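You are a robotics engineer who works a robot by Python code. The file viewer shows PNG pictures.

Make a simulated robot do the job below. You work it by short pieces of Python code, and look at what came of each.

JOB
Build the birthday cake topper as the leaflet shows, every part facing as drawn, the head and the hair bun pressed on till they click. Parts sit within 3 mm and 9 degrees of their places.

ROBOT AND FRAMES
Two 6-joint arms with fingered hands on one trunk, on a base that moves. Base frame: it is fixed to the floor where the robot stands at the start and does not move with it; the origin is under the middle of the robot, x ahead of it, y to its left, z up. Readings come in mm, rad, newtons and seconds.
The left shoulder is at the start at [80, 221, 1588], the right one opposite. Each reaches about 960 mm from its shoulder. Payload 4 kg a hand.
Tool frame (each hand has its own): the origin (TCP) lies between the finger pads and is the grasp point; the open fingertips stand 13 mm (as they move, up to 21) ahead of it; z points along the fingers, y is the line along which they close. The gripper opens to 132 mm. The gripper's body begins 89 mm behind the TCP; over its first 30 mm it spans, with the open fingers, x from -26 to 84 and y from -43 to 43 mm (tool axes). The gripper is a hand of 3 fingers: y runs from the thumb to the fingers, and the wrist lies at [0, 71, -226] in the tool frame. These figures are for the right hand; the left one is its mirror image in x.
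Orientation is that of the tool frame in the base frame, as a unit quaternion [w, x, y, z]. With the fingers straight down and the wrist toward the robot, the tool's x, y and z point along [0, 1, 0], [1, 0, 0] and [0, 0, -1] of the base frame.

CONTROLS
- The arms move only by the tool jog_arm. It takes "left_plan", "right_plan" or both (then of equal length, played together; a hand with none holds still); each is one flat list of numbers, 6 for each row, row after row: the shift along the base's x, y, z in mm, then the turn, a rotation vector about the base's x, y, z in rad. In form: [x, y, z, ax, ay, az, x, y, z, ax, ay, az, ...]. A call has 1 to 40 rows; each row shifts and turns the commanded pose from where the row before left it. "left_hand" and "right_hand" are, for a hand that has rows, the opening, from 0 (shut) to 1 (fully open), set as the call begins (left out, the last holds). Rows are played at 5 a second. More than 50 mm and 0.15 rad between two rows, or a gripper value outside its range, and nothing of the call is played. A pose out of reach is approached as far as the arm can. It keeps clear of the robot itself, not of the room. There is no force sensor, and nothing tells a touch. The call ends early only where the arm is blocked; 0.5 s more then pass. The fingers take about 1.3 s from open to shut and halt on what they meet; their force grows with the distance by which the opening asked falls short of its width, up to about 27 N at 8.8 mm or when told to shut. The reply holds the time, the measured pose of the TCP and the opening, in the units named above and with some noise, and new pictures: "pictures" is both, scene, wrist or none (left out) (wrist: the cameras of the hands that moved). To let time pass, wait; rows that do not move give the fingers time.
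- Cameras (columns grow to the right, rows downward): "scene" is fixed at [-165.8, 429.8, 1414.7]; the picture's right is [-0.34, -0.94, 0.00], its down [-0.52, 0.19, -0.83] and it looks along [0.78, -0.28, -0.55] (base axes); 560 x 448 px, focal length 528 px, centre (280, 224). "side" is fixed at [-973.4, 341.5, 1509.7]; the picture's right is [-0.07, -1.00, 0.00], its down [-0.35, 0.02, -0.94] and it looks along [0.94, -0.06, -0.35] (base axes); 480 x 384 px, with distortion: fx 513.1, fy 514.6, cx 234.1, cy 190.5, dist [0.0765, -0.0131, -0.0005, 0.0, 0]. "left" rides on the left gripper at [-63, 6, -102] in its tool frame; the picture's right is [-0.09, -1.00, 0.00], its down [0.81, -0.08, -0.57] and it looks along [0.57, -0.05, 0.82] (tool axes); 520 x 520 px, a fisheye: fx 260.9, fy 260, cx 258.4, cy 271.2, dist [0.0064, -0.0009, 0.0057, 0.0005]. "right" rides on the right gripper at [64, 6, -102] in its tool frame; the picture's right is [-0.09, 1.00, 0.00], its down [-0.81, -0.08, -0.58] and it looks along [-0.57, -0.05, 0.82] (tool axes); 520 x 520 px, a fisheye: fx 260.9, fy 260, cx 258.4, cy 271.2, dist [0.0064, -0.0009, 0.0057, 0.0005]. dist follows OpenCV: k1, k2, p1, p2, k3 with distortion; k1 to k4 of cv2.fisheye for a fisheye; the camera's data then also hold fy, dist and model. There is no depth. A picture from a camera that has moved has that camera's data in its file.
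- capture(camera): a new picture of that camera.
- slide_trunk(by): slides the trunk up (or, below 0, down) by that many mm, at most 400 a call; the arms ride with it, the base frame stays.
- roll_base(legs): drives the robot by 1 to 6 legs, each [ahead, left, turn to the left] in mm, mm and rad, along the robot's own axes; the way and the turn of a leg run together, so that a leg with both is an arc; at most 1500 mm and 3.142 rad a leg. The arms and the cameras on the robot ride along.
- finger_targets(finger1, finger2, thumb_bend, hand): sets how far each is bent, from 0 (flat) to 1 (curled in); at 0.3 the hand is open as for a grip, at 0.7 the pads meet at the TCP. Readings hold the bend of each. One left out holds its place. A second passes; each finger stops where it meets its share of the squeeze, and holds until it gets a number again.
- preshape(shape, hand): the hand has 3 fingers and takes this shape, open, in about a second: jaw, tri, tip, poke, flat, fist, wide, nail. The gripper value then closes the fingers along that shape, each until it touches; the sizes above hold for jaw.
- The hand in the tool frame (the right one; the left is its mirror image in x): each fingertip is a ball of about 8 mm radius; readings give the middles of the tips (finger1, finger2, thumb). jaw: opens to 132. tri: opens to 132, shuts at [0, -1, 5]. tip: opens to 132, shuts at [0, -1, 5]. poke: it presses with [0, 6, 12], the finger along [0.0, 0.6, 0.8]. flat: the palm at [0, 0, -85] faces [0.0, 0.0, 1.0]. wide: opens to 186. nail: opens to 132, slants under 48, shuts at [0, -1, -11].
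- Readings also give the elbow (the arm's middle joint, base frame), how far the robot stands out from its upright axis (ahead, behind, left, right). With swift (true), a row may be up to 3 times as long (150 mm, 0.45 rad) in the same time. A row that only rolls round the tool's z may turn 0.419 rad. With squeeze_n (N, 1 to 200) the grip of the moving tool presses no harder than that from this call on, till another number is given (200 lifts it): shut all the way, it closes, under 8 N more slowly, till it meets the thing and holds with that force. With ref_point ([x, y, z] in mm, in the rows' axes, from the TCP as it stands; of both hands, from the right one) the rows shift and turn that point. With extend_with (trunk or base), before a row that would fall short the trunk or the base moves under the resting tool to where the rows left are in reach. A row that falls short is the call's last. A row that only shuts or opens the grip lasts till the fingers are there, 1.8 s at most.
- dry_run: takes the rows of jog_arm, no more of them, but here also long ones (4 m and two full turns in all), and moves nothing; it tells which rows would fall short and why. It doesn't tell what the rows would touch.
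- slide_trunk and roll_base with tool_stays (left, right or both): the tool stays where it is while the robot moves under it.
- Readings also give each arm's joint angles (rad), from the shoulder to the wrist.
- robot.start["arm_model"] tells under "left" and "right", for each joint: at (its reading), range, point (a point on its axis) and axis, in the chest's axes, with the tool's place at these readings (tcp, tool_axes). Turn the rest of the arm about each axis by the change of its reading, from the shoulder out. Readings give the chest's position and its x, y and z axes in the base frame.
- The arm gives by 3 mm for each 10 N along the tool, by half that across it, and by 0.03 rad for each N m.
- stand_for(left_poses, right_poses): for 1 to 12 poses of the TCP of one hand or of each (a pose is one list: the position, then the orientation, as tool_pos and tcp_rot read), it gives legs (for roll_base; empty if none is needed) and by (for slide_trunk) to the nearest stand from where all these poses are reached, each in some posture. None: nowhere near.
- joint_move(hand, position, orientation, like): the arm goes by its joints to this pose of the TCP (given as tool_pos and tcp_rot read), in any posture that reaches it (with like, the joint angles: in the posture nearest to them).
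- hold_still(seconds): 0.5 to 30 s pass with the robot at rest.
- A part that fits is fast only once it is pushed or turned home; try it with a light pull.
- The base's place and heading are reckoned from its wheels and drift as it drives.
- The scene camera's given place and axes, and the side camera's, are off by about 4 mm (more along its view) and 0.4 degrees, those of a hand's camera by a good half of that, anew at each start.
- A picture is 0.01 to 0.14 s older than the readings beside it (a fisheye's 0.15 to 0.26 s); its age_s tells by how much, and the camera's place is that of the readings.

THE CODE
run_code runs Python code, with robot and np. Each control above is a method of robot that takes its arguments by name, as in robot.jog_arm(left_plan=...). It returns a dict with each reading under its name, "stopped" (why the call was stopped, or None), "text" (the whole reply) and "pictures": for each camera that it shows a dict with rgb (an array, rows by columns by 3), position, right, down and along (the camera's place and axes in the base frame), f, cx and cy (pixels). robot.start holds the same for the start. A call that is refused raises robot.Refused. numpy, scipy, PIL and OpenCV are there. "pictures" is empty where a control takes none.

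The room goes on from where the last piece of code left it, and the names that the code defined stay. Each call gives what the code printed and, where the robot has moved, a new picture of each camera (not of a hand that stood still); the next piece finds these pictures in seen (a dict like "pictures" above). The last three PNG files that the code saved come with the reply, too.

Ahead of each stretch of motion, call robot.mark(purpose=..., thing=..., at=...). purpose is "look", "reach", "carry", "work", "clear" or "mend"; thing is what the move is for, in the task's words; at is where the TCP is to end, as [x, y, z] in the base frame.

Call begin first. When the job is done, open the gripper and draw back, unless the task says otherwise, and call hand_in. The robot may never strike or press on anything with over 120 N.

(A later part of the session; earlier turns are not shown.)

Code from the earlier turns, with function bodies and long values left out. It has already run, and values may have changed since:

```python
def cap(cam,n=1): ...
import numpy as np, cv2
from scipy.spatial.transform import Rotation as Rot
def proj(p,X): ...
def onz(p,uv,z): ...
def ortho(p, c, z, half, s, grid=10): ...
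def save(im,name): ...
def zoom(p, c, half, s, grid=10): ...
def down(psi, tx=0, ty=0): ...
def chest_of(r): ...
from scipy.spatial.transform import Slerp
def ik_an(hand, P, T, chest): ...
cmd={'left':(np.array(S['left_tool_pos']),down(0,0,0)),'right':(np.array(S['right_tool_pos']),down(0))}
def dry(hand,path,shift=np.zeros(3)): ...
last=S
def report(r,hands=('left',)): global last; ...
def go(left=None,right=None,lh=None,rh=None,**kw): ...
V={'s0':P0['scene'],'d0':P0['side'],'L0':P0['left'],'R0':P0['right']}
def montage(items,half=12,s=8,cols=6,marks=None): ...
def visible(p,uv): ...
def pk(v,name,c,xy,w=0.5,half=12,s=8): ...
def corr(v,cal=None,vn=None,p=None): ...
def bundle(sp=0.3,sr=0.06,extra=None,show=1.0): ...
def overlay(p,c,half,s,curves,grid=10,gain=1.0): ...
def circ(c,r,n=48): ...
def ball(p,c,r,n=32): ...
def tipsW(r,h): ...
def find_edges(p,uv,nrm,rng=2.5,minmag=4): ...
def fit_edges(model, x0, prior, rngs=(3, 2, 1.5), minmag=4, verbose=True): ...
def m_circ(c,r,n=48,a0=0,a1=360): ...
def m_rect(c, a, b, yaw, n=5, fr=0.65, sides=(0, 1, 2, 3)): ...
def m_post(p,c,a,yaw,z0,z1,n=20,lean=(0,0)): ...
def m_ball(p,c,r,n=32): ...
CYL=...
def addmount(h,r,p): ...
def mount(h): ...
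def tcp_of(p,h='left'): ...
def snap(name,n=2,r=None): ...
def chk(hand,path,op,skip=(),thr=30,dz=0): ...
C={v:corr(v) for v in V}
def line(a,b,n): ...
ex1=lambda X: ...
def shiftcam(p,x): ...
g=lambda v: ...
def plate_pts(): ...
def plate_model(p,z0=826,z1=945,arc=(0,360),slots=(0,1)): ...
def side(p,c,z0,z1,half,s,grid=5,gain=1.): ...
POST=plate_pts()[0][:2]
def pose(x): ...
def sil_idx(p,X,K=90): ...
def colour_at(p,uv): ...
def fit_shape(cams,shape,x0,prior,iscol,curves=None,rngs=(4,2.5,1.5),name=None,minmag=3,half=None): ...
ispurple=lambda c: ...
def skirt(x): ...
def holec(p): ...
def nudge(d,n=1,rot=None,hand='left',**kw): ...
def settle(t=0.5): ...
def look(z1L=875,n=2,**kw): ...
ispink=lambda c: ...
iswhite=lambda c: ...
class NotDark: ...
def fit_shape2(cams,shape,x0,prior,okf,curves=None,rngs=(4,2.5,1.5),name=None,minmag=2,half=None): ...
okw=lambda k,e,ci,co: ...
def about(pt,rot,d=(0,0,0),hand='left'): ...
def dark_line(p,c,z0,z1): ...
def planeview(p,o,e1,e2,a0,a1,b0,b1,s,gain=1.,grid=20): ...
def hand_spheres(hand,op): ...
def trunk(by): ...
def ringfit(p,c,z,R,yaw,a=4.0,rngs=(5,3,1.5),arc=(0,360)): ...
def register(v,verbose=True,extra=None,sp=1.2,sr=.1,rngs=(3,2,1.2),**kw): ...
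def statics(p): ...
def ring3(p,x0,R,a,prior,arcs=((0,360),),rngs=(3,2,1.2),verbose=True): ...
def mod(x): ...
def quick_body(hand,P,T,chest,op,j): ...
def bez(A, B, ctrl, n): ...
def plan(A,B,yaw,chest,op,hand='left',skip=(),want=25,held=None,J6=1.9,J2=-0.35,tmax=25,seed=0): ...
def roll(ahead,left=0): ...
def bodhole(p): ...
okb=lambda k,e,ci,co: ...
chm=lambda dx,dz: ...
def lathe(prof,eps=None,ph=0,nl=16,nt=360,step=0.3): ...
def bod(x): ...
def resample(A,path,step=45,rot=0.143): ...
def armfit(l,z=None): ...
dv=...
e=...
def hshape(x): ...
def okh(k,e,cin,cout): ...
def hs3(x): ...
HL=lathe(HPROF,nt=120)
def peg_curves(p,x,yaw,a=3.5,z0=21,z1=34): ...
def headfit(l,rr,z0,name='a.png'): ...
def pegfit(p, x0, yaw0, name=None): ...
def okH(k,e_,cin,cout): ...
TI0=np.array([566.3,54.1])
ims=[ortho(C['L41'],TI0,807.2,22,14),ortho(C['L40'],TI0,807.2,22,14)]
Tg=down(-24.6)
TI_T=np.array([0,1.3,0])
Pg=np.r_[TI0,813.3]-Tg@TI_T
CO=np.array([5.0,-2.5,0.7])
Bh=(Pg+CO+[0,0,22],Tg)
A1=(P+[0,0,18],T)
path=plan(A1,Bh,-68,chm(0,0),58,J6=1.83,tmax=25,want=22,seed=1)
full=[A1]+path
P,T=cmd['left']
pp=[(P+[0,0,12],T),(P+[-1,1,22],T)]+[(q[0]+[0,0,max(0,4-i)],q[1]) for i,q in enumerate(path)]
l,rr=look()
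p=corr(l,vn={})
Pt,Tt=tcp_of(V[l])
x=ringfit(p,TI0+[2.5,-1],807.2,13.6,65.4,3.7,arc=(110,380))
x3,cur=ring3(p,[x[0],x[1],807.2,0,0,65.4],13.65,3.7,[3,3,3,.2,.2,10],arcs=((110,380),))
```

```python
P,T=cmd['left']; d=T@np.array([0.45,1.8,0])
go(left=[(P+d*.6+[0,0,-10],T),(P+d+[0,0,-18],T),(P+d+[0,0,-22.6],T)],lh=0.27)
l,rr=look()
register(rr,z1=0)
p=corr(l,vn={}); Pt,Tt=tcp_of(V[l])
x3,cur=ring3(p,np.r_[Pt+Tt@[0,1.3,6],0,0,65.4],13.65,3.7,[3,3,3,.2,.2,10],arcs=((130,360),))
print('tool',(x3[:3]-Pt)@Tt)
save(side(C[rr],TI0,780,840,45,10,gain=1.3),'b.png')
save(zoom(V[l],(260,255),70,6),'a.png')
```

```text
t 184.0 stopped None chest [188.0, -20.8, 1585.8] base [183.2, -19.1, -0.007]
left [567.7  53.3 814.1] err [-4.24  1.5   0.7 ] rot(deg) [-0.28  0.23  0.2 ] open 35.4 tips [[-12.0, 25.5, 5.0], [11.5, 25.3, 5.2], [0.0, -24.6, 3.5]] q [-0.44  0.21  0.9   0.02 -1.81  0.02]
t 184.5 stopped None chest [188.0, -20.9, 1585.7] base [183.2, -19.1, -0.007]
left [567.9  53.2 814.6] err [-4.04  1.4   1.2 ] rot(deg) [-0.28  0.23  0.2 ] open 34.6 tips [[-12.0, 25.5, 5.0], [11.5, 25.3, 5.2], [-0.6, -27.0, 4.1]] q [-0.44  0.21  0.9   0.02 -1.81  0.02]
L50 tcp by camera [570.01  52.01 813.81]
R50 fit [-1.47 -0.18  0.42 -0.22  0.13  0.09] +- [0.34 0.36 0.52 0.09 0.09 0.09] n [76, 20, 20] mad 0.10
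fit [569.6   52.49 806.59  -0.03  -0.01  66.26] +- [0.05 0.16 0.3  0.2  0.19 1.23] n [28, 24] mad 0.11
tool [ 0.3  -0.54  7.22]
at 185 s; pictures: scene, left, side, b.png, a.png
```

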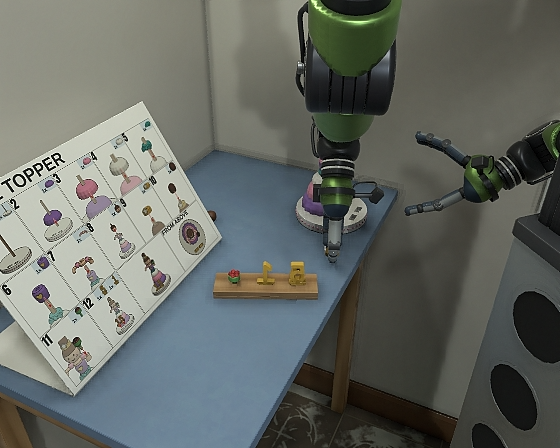

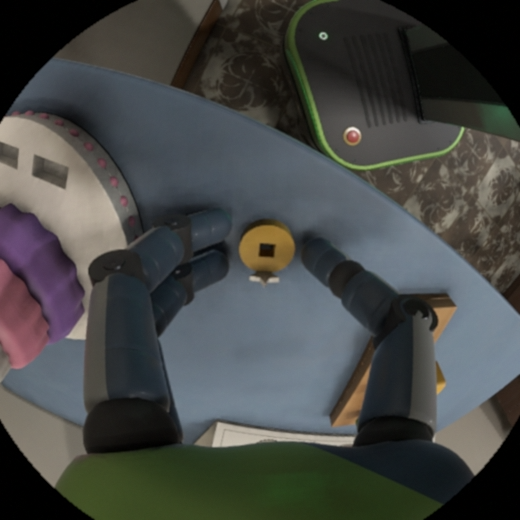

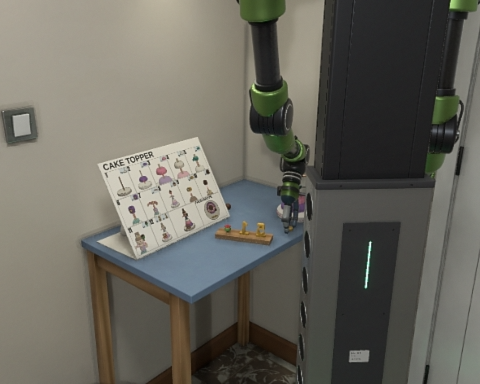

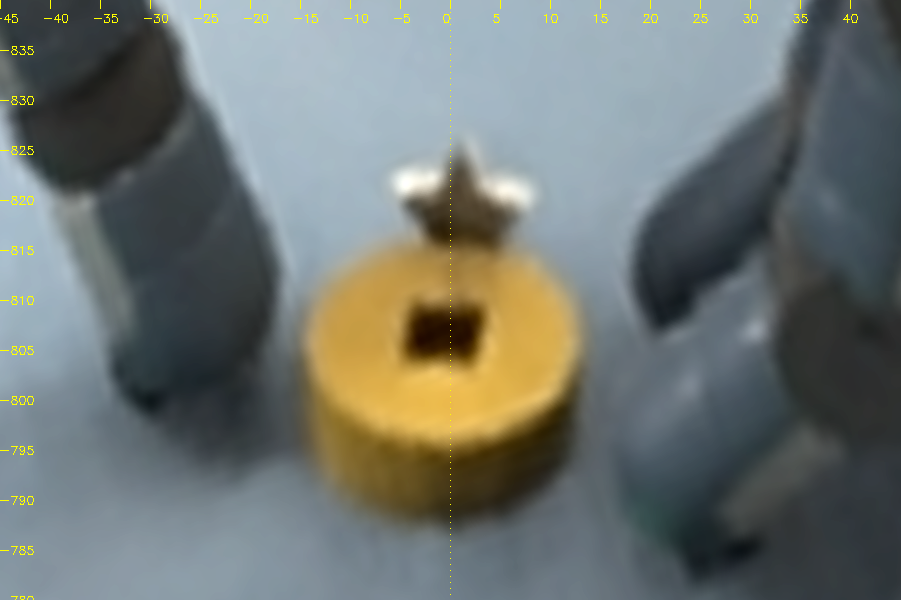

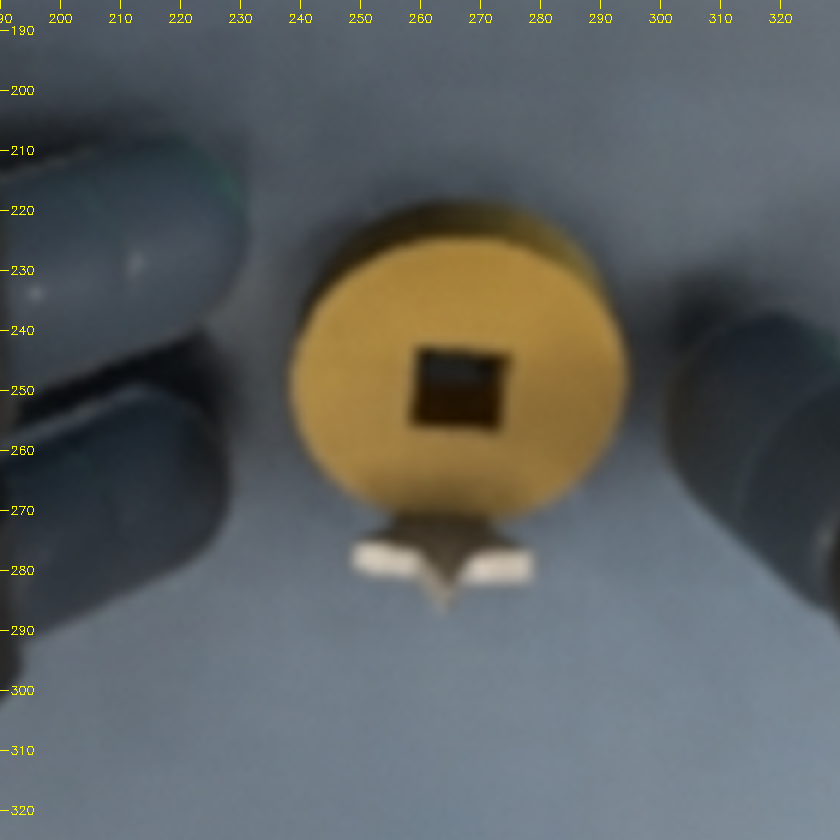

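```python
P,T=cmd['left']; d=T@np.array([0,-1.0,0])+[0,0,-1.4]
go(left=[(P+d,T)])
P,T=cmd['left']
go(left=[(P,T)],lh=0,squeeze_n=6)
l,rr=look()
register(rr,z1=0)
p=corr(l,vn={}); Pt,Tt=tcp_of(V[l])
x3,cur=ring3(p,np.r_[Pt+Tt@[0,1.3,6],0,0,65.4],13.65,3.7,[3,3,3,3,3,10],arcs=((130,360),))
print('tool',(x3[:3]-Pt)@Tt)
save(side(C[rr],TI0,780,840,45,10,gain=1.3),'b.png')
save(zoom(V[l],(260,255),70,6),'a.png')
```

```text
t 185.3 stopped None chest [187.6, -20.2, 1585.4] base [183.2, -19.1, -0.007]
left [567.7  53.4 814.6] err [-3.33  1.18  2.6 ] rot(deg) [-0.32  0.07  0.1 ] open 36.0 tips [[-11.7, 26.5, 5.2], [11.5, 25.3, 5.2], [-0.6, -27.0, 4.1]] q [-0.44  0.21  0.91  0.02 -1.81  0.02]
t 186.2 stopped None chest [187.5, -19.8, 1585.3] base [183.2, -19.1, -0.007]
left [567.5  53.8 815.5] err [-3.53  1.58  3.5 ] rot(deg) [-0.25  0.39  0.26] open 22.9 tips [[-12.2, 20.2, 4.3], [11.1, 18.2, 5.3], [0.9, -20.8, 4.3]] q [-0.44  0.21  0.91  0.02 -1.81  0.01]
t 186.7 stopped None chest [187.6, -19.7, 1585.3] base [183.1, -19.0, -0.007]
left [567.7  53.7 815.6] err [-3.33  1.48  3.6 ] rot(deg) [-0.02  0.67  0.1 ] open 19.9 tips [[-11.6, 17.0, 4.4], [12.1, 16.3, 4.9], [0.9, -20.8, 4.3]] q [-0.44  0.21  0.9   0.02 -1.82  0.02]
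L51 tcp by camera [568.4   53.15 815.29]
R51 fit [-1.74 -0.52 -0.15 -0.08  0.06  0.1 ] +- [0.35 0.37 0.45 0.08 0.08 0.1 ] n [77, 20, 20] mad 0.11
fit [568.29  52.7  807.22  -0.35  -0.85  65.39] +- [0.09 0.32 0.58 0.96 1.12 1.3 ] n [20, 24] mad 0.13
tool [-0.4   0.17  8.07]
at 187 s; pictures: scene, left, side, b.png, a.png
```

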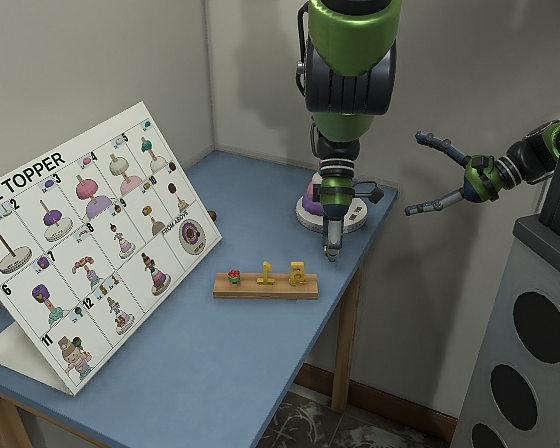

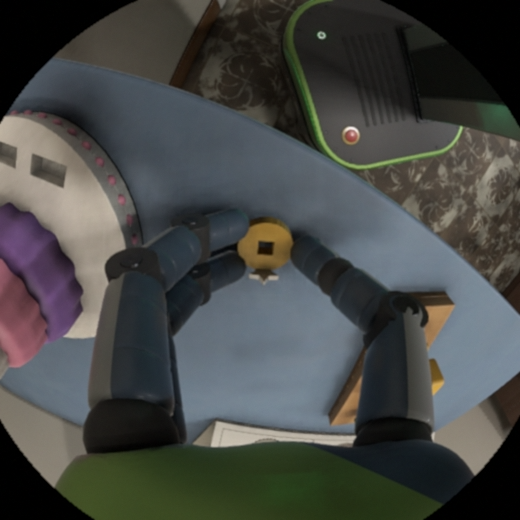

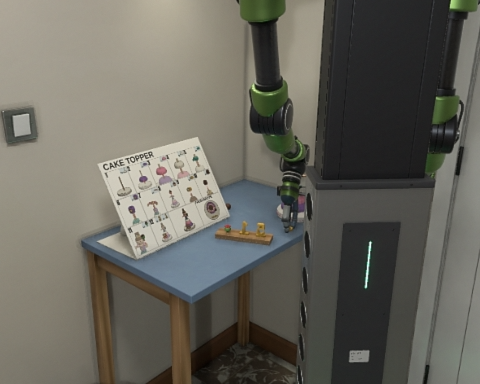

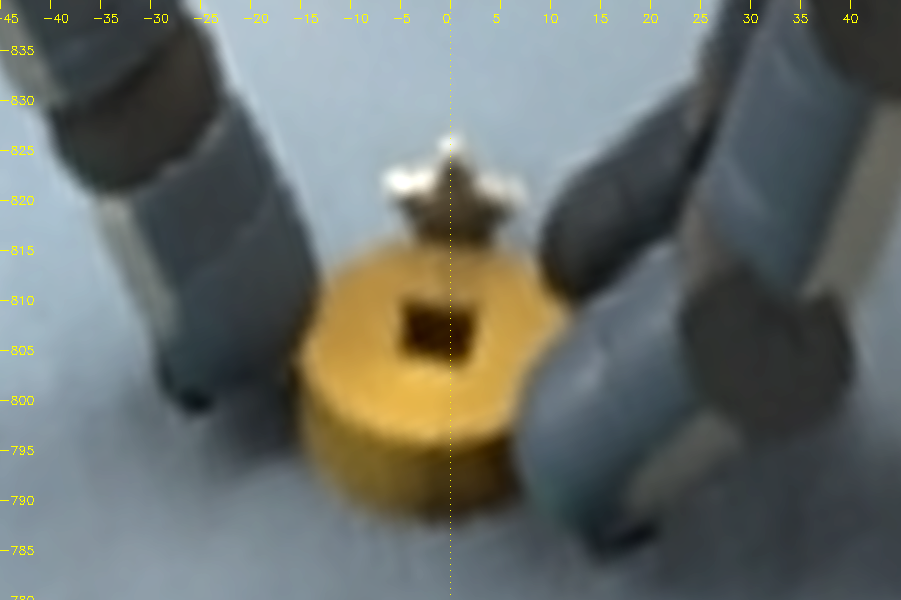

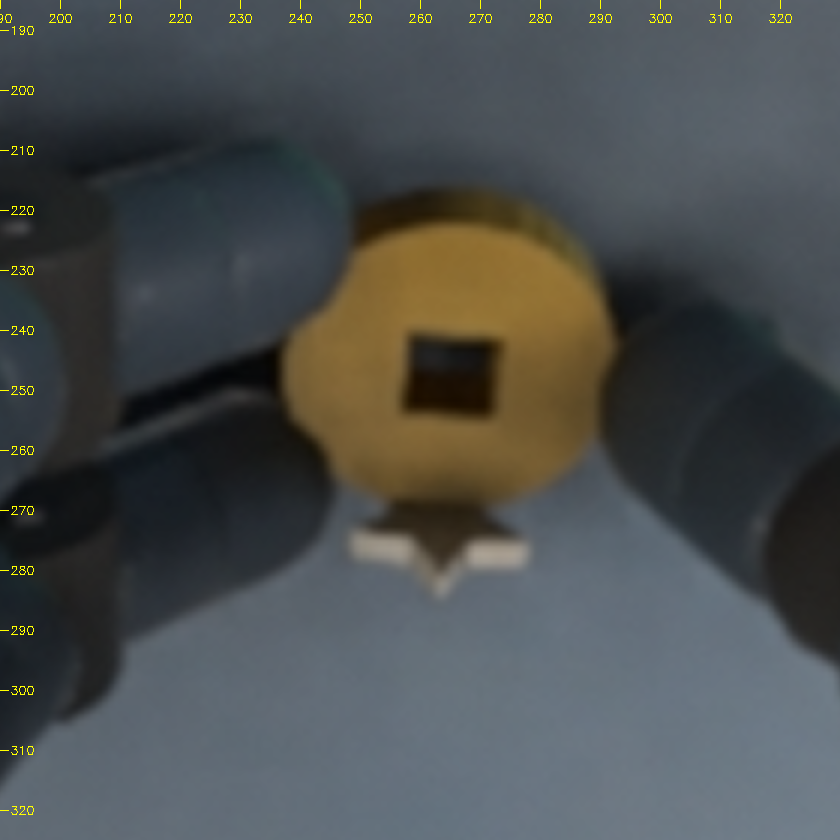

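```python
robot.mark(purpose='carry',thing='tiara',at=[710,7,997])
P,T=cmd['left']
go(left=[(P+[0,0,4],T),(P+[0,0,10],T),(P+[0,0,18],T)])
l,rr=look()
register(rr,z1=0)
p=corr(l,vn={}); Pt,Tt=tcp_of(V[l])
x3,cur=ring3(p,np.r_[Pt+Tt@[-.4,0.2,8],0,0,65.4],13.65,3.7,[3,3,3,3,3,10],arcs=((170,290),(20,45),(85,110)))
print('tool',(x3[:3]-Pt)@Tt)
save(side(C[rr],TI0,785,855,45,10,gain=1.3),'b.png')
save(zoom(V[l],(260,255),70,6),'a.png')
```

```text
t 187.8 stopped None chest [189.3, -20.7, 1583.8] base [183.2, -19.1, -0.007]
left [567.8  53.5 828.8] err [-3.23  1.28 -1.2 ] rot(deg) [-0.21  0.54  0.1 ] open 19.3 tips [[-11.6, 17.0, 4.4], [12.1, 16.3, 4.9], [-0.6, -18.9, 4.0]] q [-0.44  0.17  1.    0.02 -1.88  0.02]
t 188.3 stopped None chest [189.5, -20.7, 1583.8] base [183.2, -19.1, -0.007]
left [567.8  53.5 828.9] err [-3.23  1.28 -1.1 ] rot(deg) [-0.21  0.54  0.1 ] open 19.3 tips [[-11.6, 17.0, 4.4], [12.1, 16.3, 4.9], [-0.6, -18.9, 4.0]] q [-0.44  0.17  1.    0.02 -1.88  0.02]
L52 tcp by camera [568.18  53.83 830.37]
R52 fit [-1.37 -0.22 -0.24 -0.08  0.12 -0.01] +- [0.34 0.35 0.5  0.08 0.09 0.09] n [73, 20, 20] mad 0.11
fit [568.7   53.05 822.6   -2.49   0.98  65.71] +- [0.14 0.5  0.92 0.91 0.79 1.53] n [11, 4, 6, 24] mad 0.10
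tool [-0.46  0.84  7.77]
at 188 s; pictures: scene, left, side, b.png, a.png
```

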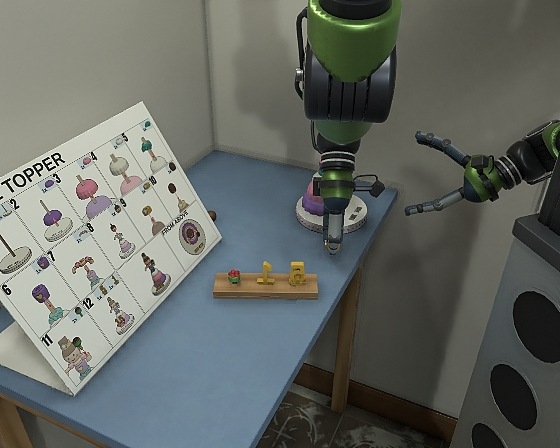

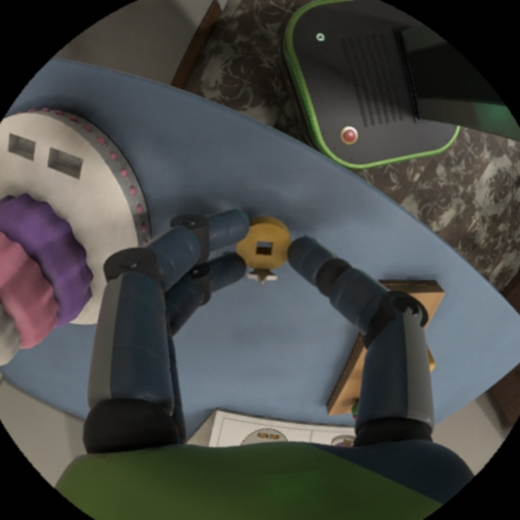

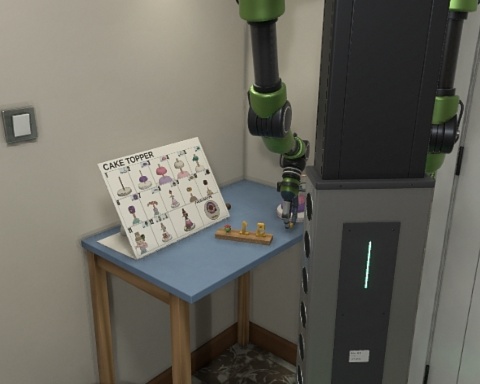

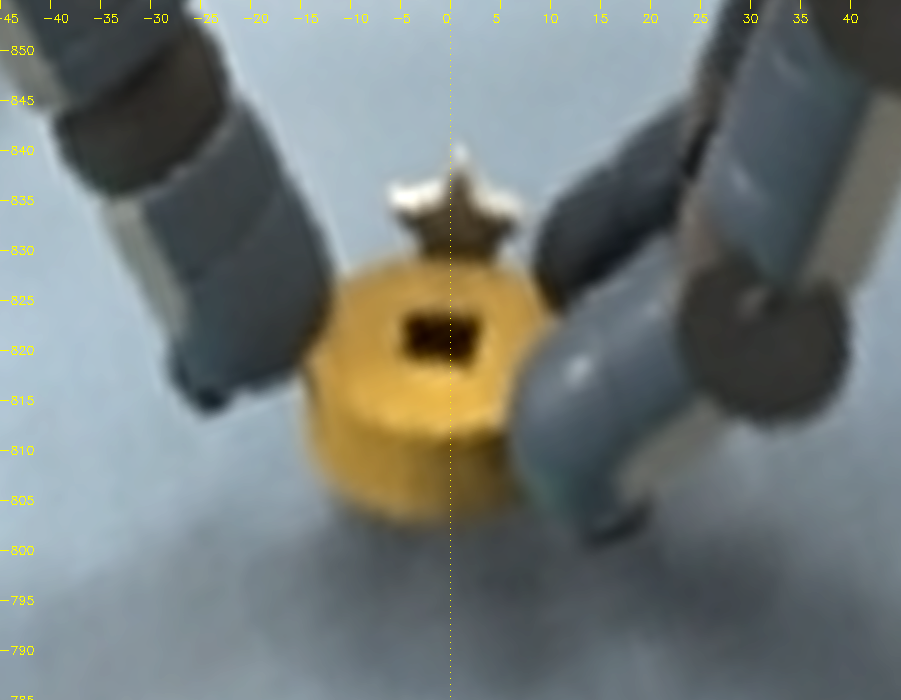

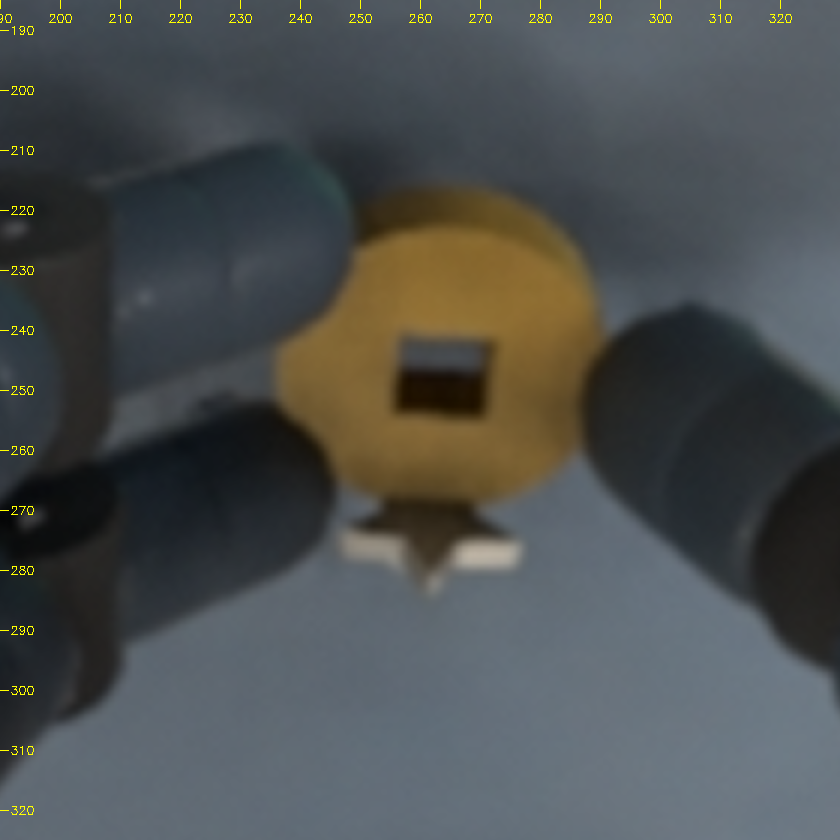

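```python
settle(2.0)
V['Lb']=cap('left',2); V['Rb']=cap('right',2)
def shift_px(a,b,box):
    x0,y0,x1,y1=box
    A_=cv2.cvtColor(a['rgb'],cv2.COLOR_RGB2GRAY).astype(np.float32); B_=cv2.cvtColor(b['rgb'],cv2.COLOR_RGB2GRAY).astype(np.float32)
    W_=np.array([[1,0,x0],[0,1,y0]],np.float32)
    cc,W_=cv2.findTransformECC(A_[y0:y1,x0:x1],B_,W_,cv2.MOTION_TRANSLATION,(3,200,1e-6),None,1)
    return (W_[:,2]-[x0,y0]).round(2),round(cc,3)
print('hole',shift_px(V[l],V['Lb'],(251,234,278,260)),'star',shift_px(V[l],V['Lb'],(246,266,280,288)),'thumb',shift_px(V[l],V['Lb'],(292,232,330,285)))
CYL.pop('tiara',None)
ch=chest_of(last)
A=cmd['left']
TT=np.array([-0.45,0.8,7.9])
Tp=down(-24.6+223.4-65.7)
Pm=np.r_[POST[:2],998.5+7+8]-Tp@TT
B=(Pm+[4.5,-2,0.7],Tp)
held=np.array([[0,1,12,14.],[13,1,3,8]])
path=plan(A,B,157.7,chm(0,0),20,held=held,J6=1.82,tmax=30,want=25,seed=1)
chk('left',path,20,thr=25)
for P_,T_ in path[::2]+[path[-1]]:
    j,D=ik_an('left',P_,T_,chm(0,0)); print(P_.round(),'tilt %.0f'%np.degrees(np.arccos(-T_[2,2])),'psi %.0f'%np.degrees(np.arctan2(T_[1,1],T_[0,1])),round(j['J6'],2),round(D))
```

```text
t 190.3 stopped None chest [189.6, -20.7, 1583.8] base [183.2, -19.1, -0.007]
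left [567.9  53.5 828.7] err [-3.13  1.28 -1.3 ] rot(deg) [-0.21  0.54  0.1 ] open 19.1 tips [[-11.6, 17.0, 4.4], [12.2, 15.5, 4.9], [-0.6, -18.9, 4.0]] q [-0.44  0.17  1.    0.02 -1.88  0.02]
hole (array([ 0.25, -0.07]), 0.997) star (array([0.15, 0.03]), 0.996) thumb (array([ 0.05, -0.04]), 0.999)
plan cost 746 ctrl [ -5.  -4. -10.  -2.  -2.  32. -23.  21.  42.   5.  -2. -13.] rows 40 ends [[5.0, 1.77, 664.8], [-2.2, 1.06, 535.5]]
left rows 40 ikerr 0.0 q_end [-0.34  0.1   1.68  0.33 -1.16  2.63] margin [1.45 1.13 0.8  2.23 0.12 0.37] maxstep 0.13
    ['pegP 13 tip@37', 'table 21 tip@0', 'armsP 25 finger@8']
   dry: every row is in reach
[574.  50. 833.] tilt 0 psi -16 1.78 662
[578.  48. 842.] tilt 1 psi 1 1.76 653
[583.  46. 852.] tilt 2 psi 15 1.74 642
[587.  44. 863.] tilt 2 psi 27 1.7 629
[592.  43. 876.] tilt 2 psi 37 1.66 615
[596.  43. 889.] tilt 3 psi 45 1.63 601
[600.  43. 903.] tilt 3 psi 52 1.6 588
[605.  43. 917.] tilt 3 psi 58 1.57 575
[610.  43. 932.] tilt 4 psi 64 1.56 563
[615.  43. 946.] tilt 4 psi 68 1.54 552
[620.  43. 960.] tilt 5 psi 72 1.53 542
[626.  43. 973.] tilt 5 psi 76 1.52 533
[633.  42. 986.] tilt 5 psi 80 1.51 526
[640.  40. 997.] tilt 5 psi 84 1.49 521
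[ 649.   38. 1007.] tilt 5 psi 89 1.46 517
[ 658.   35. 1015.] tilt 5 psi 94 1.42 515
[ 668.   31. 1021.] tilt 4 psi 100 1.36 515
[ 679.   25. 1024.] tilt 3 psi 108 1.29 517
[ 691.   19. 1026.] tilt 2 psi 117 1.21 522
[ 704.   11. 1024.] tilt 1 psi 127 1.11 530
[ 712.    6. 1022.] tilt 0 psi 133 1.06 535
at 190 s; pictures: scene, side
```

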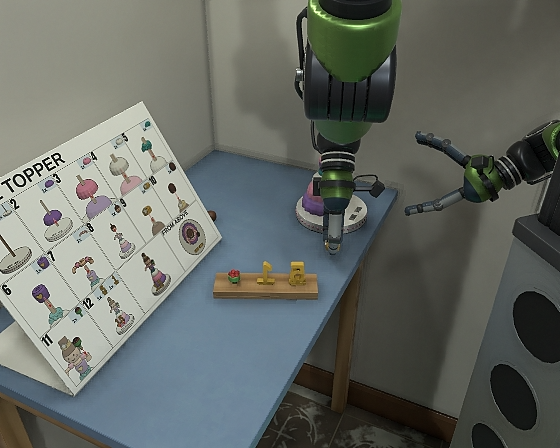

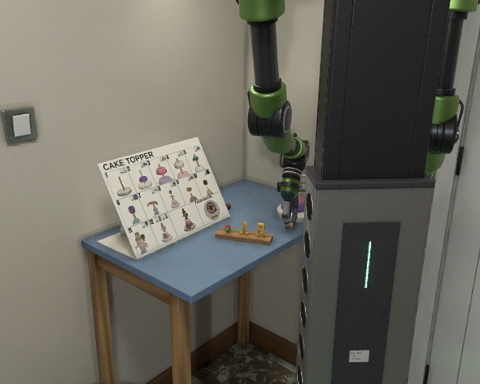

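```python
pp=resample(A,path,step=22,rot=0.135)
pp=pp[:-1]+[((pp[-2][0]+3*pp[-1][0])/4,Slerp([0,1],Rot.from_matrix([pp[-2][1],pp[-1][1]]))(0.75).as_matrix()),pp[-1]]
print(len(pp),dry('left',pp))
go(left=pp)
l,rr=look()
register(l,z1=0); register(rr,z1=0)
save(side(C[rr],POST,970,1040,35,12,gain=1.3),'b.png')
save(zoom(V[l],(260,245),70,6),'a.png')
```

```text
23 every row is in reach
t 195.4 stopped None chest [189.8, -20.7, 1583.8] base [183.2, -19.1, -0.007]
left [ 708.7    9.4 1020.2] err [-3.    3.02 -1.9 ] rot(deg) [-0.11 -0.04  0.08] open 18.5 tips [[-11.6, 15.7, 5.4], [12.2, 15.5, 4.9], [-0.6, -18.9, 4.0]] q [-0.34  0.09  1.69  0.33 -1.15  2.63]
t 195.9 stopped None chest [189.7, -20.6, 1583.8] base [183.2, -19.1, -0.007]
left [ 708.6    9.4 1020.4] err [-3.1   3.02 -1.7 ] rot(deg) [-0.11 -0.04 -0.03] open 18.5 tips [[-11.6, 15.7, 5.4], [12.2, 15.5, 4.9], [-0.6, -18.9, 4.0]] q [-0.34  0.09  1.69  0.33 -1.15  2.63]
L53 tcp by camera [ 707.56   10.84 1020.74]
L53 fit [ 0.48 -3.77 -0.32 -0.01 -0.01  0.05] +- [0.53 0.57 0.29 0.1  0.09 0.14] n [66, 3, 4] mad 0.13
R53 fit [-1.34 -0.26 -0.15 -0.12  0.09  0.09] +- [0.33 0.36 0.49 0.09 0.08 0.09] n [74, 20, 20] mad 0.07
at 196 s; pictures: scene, left, side, b.png, a.png
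```

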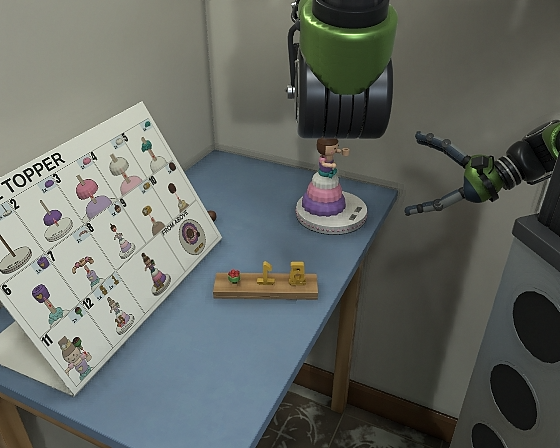

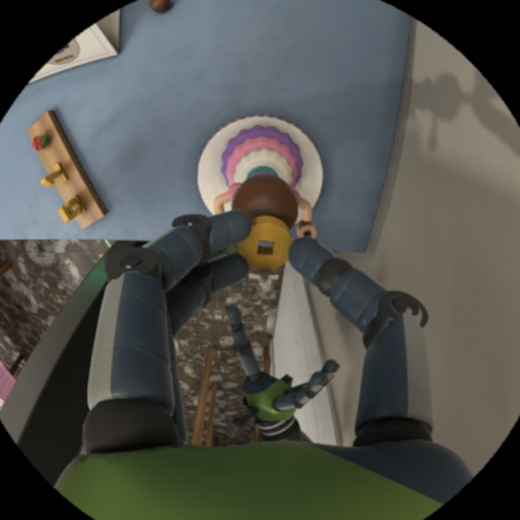

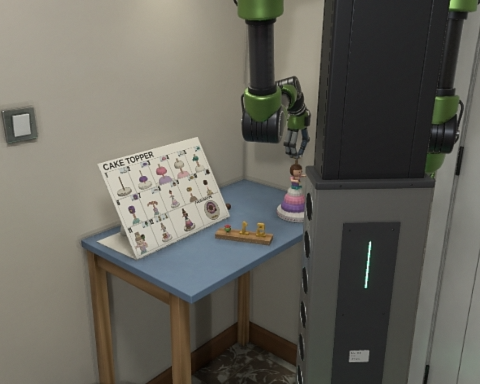

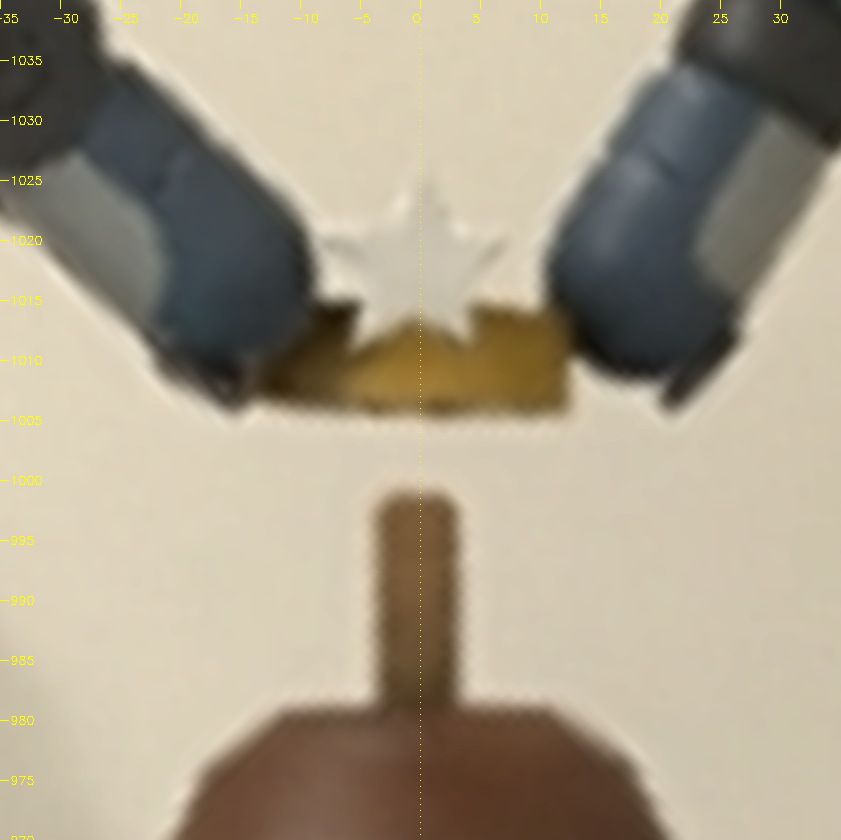

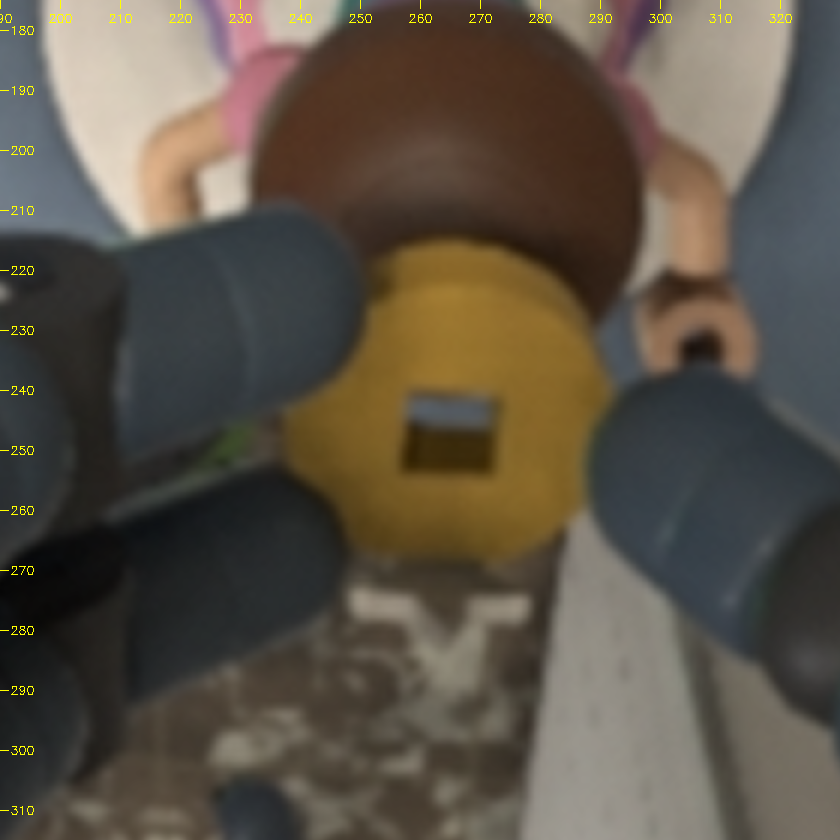

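```python
ZS2=np.array([941.3,945,948,952,956,960,964,968,972,976,978.5,981.2])
r0=np.array([10.7,15.5,18.5,20.6,21.6,21.9,21.6,21,19.6,17.6,14.8,11.3])
def hsh(x): return lathe(np.c_[x[2:],ZS2],nt=120)+[x[0],x[1],0]
def okR(k,e_,cin,cout):
    cin=np.array(cin); cout=np.array(cout); return (cin.sum(1)<cout.sum(1)-40)&(np.abs(cout[:,0]-cout[:,1])<22)&(cout.sum(1)>330)
x=fit_shape2([C['R49'],C['R53']],hsh,np.r_[POST[:2],r0],np.r_[.3,.3,[1.]*12],okR,rngs=(2,1.5))
HP2=x; HEADX=lathe(np.c_[x[2:],ZS2],nt=120)+[POST[0],POST[1],0]+np.r_[((x[:2]-POST[:2])@e)*e,0]
print('head lateral',(x[:2]-POST[:2])@e)
def head_extra(p,sel=lambda uv:np.ones(len(uv),bool)):
    i,n=sil_idx(p,HEADX); X=HEADX[i]; uv=proj(p,X); k=sel(uv)
    X=X[k]; n=n[k]
    # tangent: a direction in space whose image is perpendicular to n
    Rr,Dd=np.array(p['right']),np.array(p['down'])
    Tn=-n[:,1:2]*Rr+n[:,0:1]*Dd
    return X,Tn
def reg_head(l,sel,**kw):
    p0=register(l,z1=0,slots=(),sp=3,verbose=False,**kw)
    X,Tn=head_extra(p0,sel)
    return register(l,z1=0,slots=(),sp=3,extra=lambda p:[(p,X,Tn)],**kw),X
sel=lambda uv:(uv[:,1]<208)|((uv[:,0]>285)&(uv[:,1]<222))
pl,X=reg_head(l,sel)
save(overlay(pl,(262,200),95,4.5,[X,plate_model(pl,z1=0)[0][1]]),'a.png')
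for z in (1013.5,1014,1014.5):
    c=onz(pl,(264.8,247),z)
    x3,cur=ring3(pl,np.r_[c,0,0,223.4],13.65,3.7,[3,3,.2,2,2,10],arcs=((-5,70),(190,260)))
    d=x3[:2]-POST[:2]; print(z,'lat',d@e,'depth',d@dv)
```

```text
fit [706.85   9.35  10.7   15.79  19.08  21.01  21.84  22.35  22.08  21.54  19.67  17.82  14.71  10.39] 
 +- [0.24 0.22 1.   0.35 0.19 0.15 0.16 0.15 0.15 0.13 0.15 0.16 0.22 0.31] n [62, 50] [] mad 0.08
head lateral -0.14890674799726958
L53 fit [ 0.93 -2.28 -0.49 -0.28  0.06  0.03] +- [0.19 0.21 0.24 0.05 0.04 0.15] n [67, 44] mad 0.18
fit [ 706.46    9.79 1013.52    1.41   -1.31  223.02] +- [0.09 0.11 0.2  0.81 0.87 1.9 ] n [8, 5, 24] mad 0.17
1013.5 lat -0.7344202657757442 depth -0.039674911660541066
fit [ 706.63   10.02 1014.01    1.81   -1.85  223.03] +- [0.08 0.1  0.2  0.82 0.84 1.79] n [8, 6, 24] mad 0.19
1014 lat -0.7883386797711529 depth 0.24542224106776597
fit [ 706.8    10.24 1014.5     2.06   -2.34  223.13] +- [0.08 0.1  0.2  0.84 0.82 1.68] n [8, 6, 24] mad 0.20
1014.5 lat -0.8400573842311357 depth 0.5201609538155851
at 196 s; pictures: a.png
```

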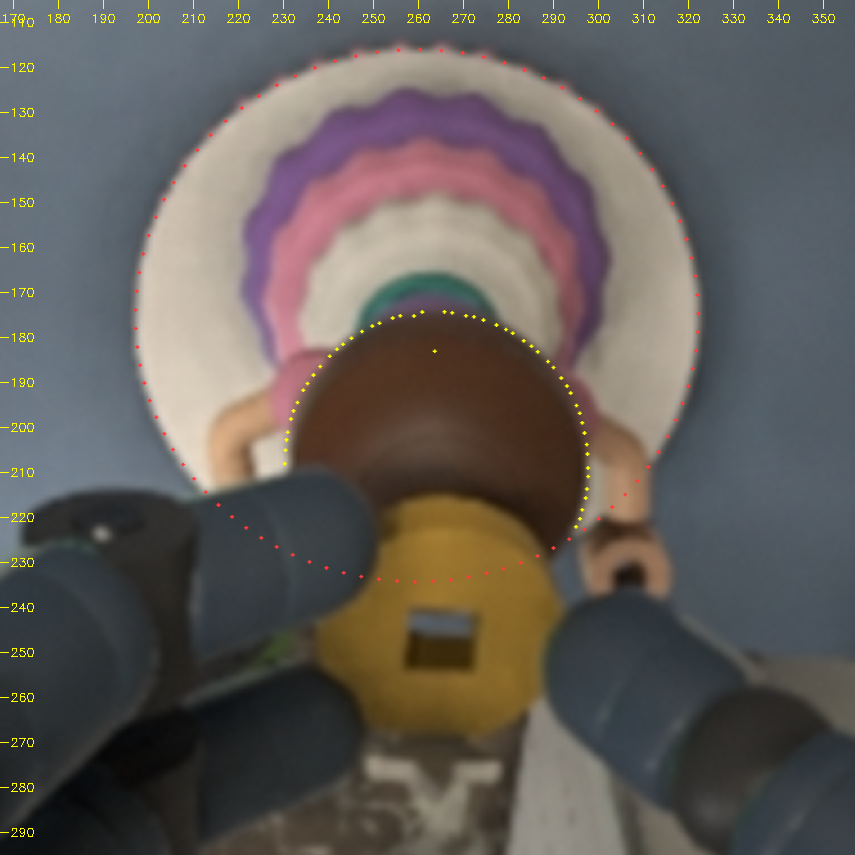

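```python
def tia(pl,z,tag=''):
    c=onz(pl,(264.8,247),z)
    x3,cur=ring3(pl,np.r_[c,0,0,223.4],13.65,3.7,[3,3,.1,2,2,10],arcs=((-5,70),(190,260)),verbose=False)
    d=x3[:2]-POST[:2]; print(tag,z,'lat %.2f depth %.2f'%(d@e,d@dv),x3[3:].round(1)); return x3
pl=register(l,z1=0,slots=(),sp=3); tia(pl,1013.6,'plate only')
HEADX=HL+np.r_[POST[:2],961.7]
pl,X=reg_head(l,sel); tia(pl,1013.6,'old head')
HEADX=lathe(np.c_[HP2[2:]-.6,ZS2],nt=120)+[POST[0],POST[1],0]
pl,X=reg_head(l,sel); tia(pl,1013.6,'thin head')
save(overlay(pl,(264,215),50,8,[X,m_circ([POST[0],POST[1],981.2],11,24)[0]],gain=1.8),'a.png')
print('tcp',tcp_of(pl)[0])
```

```text
L53 fit [ 0.61 -3.85 -0.49  0.   -0.01  0.01] +- [0.56 0.56 0.3  0.1  0.1  0.15] n [66] mad 0.11
plate only 1013.6 lat -0.16 depth -0.67 [  2.   -1.8 223. ]
L53 fit [-0.47 -4.02 -0.44  0.03 -0.2  -0.  ] +- [0.18 0.17 0.22 0.04 0.04 0.15] n [66, 47] mad 0.15
old head 1013.6 lat -0.58 depth -1.23 [  2.1  -2.1 223. ]
L53 fit [-0.32 -3.49 -0.66 -0.06 -0.16  0.05] +- [0.19 0.18 0.23 0.04 0.04 0.16] n [66, 48] mad 0.16
thin head 1013.6 lat -0.75 depth -0.84 [  2.1  -2.2 223.1]
tcp [ 702.22   11.71 1022.2 ]
at 196 s; pictures: a.png
```

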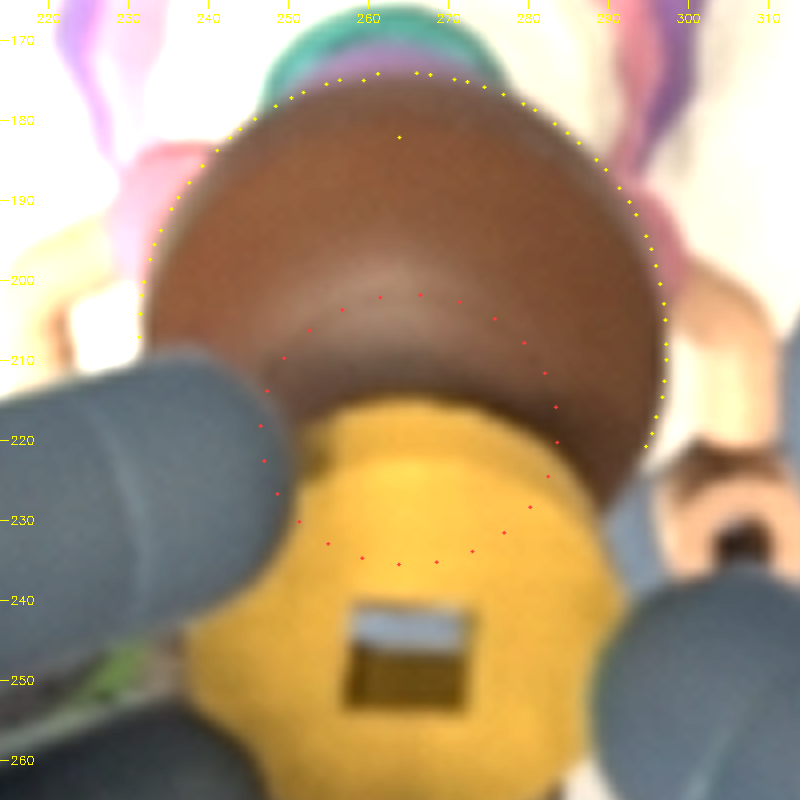

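```python
P,T=cmd['left']
ctr=P+T@np.array([0,0,12])
Pn,Tn=about(ctr,np.r_[-2.6*e,0],np.r_[0.75*e+0.65*dv,-4.0])
go(left=[(Pn,Tn)])
l,rr=look()
register(rr,z1=0)
save(side(C[rr],POST,975,1030,25,16,gain=1.3),'b.png')
pl=register(l,z1=0,slots=(),sp=3); tia(pl,1009.6,'plate only')
sel=lambda uv:(uv[:,1]<206)|((uv[:,0]>285)&(uv[:,1]<222))
pl,X=reg_head(l,sel); tia(pl,1009.6,'thin head')
save(overlay(pl,(264,215),50,8,[X],gain=1.5),'a.png')
```

```text
t 196.6 stopped None chest [190.5, -20.1, 1584.2] base [183.2, -19.1, -0.007]
left [ 710.9    9.  1018.3] err [-2.19  2.38  0.21] rot(deg) [ 0.05 -0.14  0.08] open 18.5 tips [[-11.6, 15.7, 5.4], [12.2, 15.5, 4.9], [-0.6, -18.9, 4.0]] q [-0.31  0.1   1.66  0.38 -1.17  2.62]
t 197.1 stopped None chest [190.1, -20.2, 1584.2] base [183.2, -19.1, -0.007]
left [ 710.7    8.9 1018.4] err [-2.39  2.28  0.31] rot(deg) [-0.17 -0.22 -0.02] open 18.5 tips [[-11.6, 15.7, 5.4], [12.2, 15.5, 4.9], [-0.6, -18.9, 4.0]] q [-0.31  0.1   1.66  0.38 -1.16  2.62]
L54 tcp by camera [ 710.41    9.25 1017.54]
R54 fit [-1.51 -0.2  -0.14 -0.12  0.06  0.05] +- [0.32 0.36 0.48 0.09 0.08 0.09] n [74, 20, 20] mad 0.08
L54 fit [-1.19 -2.32 -0.08 -0.02 -0.02  0.  ] +- [0.57 0.56 0.3  0.1  0.1  0.15] n [70] mad 0.11
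plate only 1009.6 lat 0.73 depth -1.03 [ -0.5   0.9 224.1]
L54 fit [-1.16 -1.98 -0.38 -0.08 -0.01  0.03] +- [0.19 0.17 0.21 0.04 0.04 0.15] n [70, 49] mad 0.13
thin head 1009.6 lat 0.57 depth -0.73 [ -0.4   0.8 224.1]
at 197 s; pictures: scene, left, side, b.png, a.png
```

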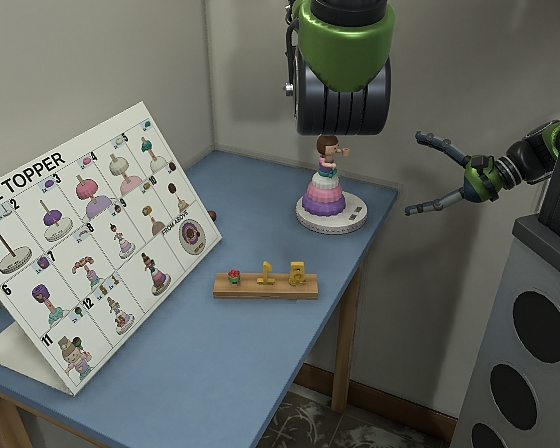

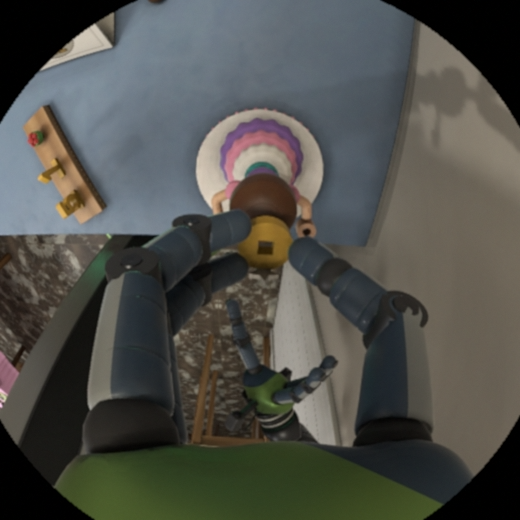

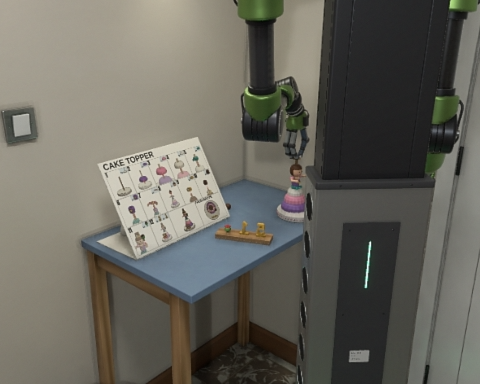

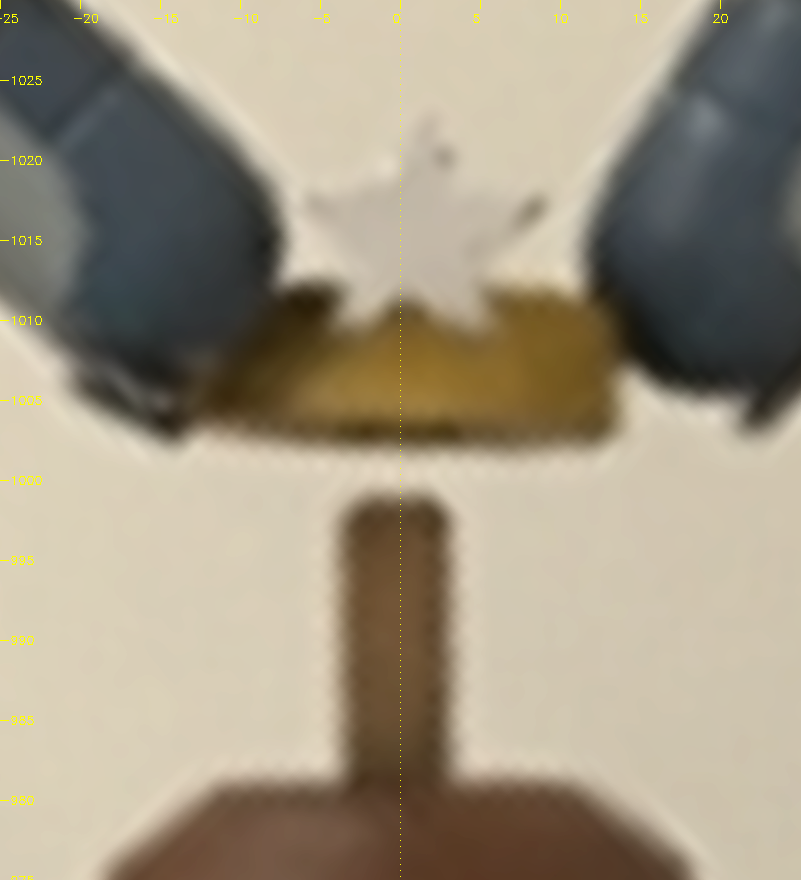

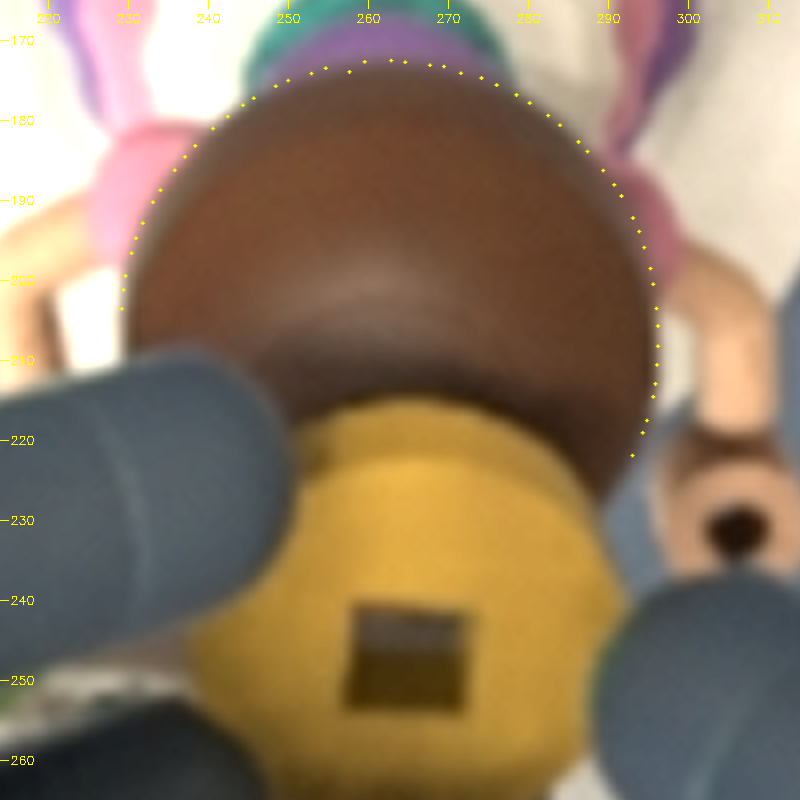

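```python
P,T=cmd['left']; d=np.r_[-0.5*e+0.3*dv,0]
go(left=[(P+d+[0,0,-z],T) for z in (1.5,3.5,5.5,8,10.6)])
l,rr=look()
register(rr,z1=0)
save(side(C[rr],POST,970,1025,25,16,gain=1.3),'b.png')
save(zoom(V[l],(262,240),55,7),'a.png')
```

```text
t 198.4 stopped None chest [190.2, -20.3, 1584.2] base [183.2, -19.1, -0.007]
left [ 709.5    9.7 1005.8] err [-3.47  2.51 -1.69] rot(deg) [-0.06 -0.18 -0.03] open 18.4 tips [[-11.6, 15.7, 5.4], [12.2, 15.5, 4.9], [-0.6, -18.9, 4.0]] q [-0.31  0.1   1.63  0.38 -1.14  2.6 ]
t 198.9 stopped None chest [190.1, -20.3, 1584.2] base [183.2, -19.1, -0.007]
left [ 709.6    9.7 1005.7] err [-3.37  2.51 -1.79] rot(deg) [-0.16 -0.22  0.08] open 18.4 tips [[-11.6, 15.7, 5.4], [12.2, 15.5, 4.9], [-0.6, -18.9, 4.0]] q [-0.31  0.1   1.63  0.38 -1.14  2.6 ]
L55 tcp by camera [ 708.34    9.72 1007.43]
R55 fit [-1.36 -0.18 -0.3  -0.09  0.08  0.04] +- [0.32 0.35 0.48 0.08 0.08 0.09] n [75, 20, 20] mad 0.08
at 199 s; pictures: scene, left, side, b.png, a.png
```

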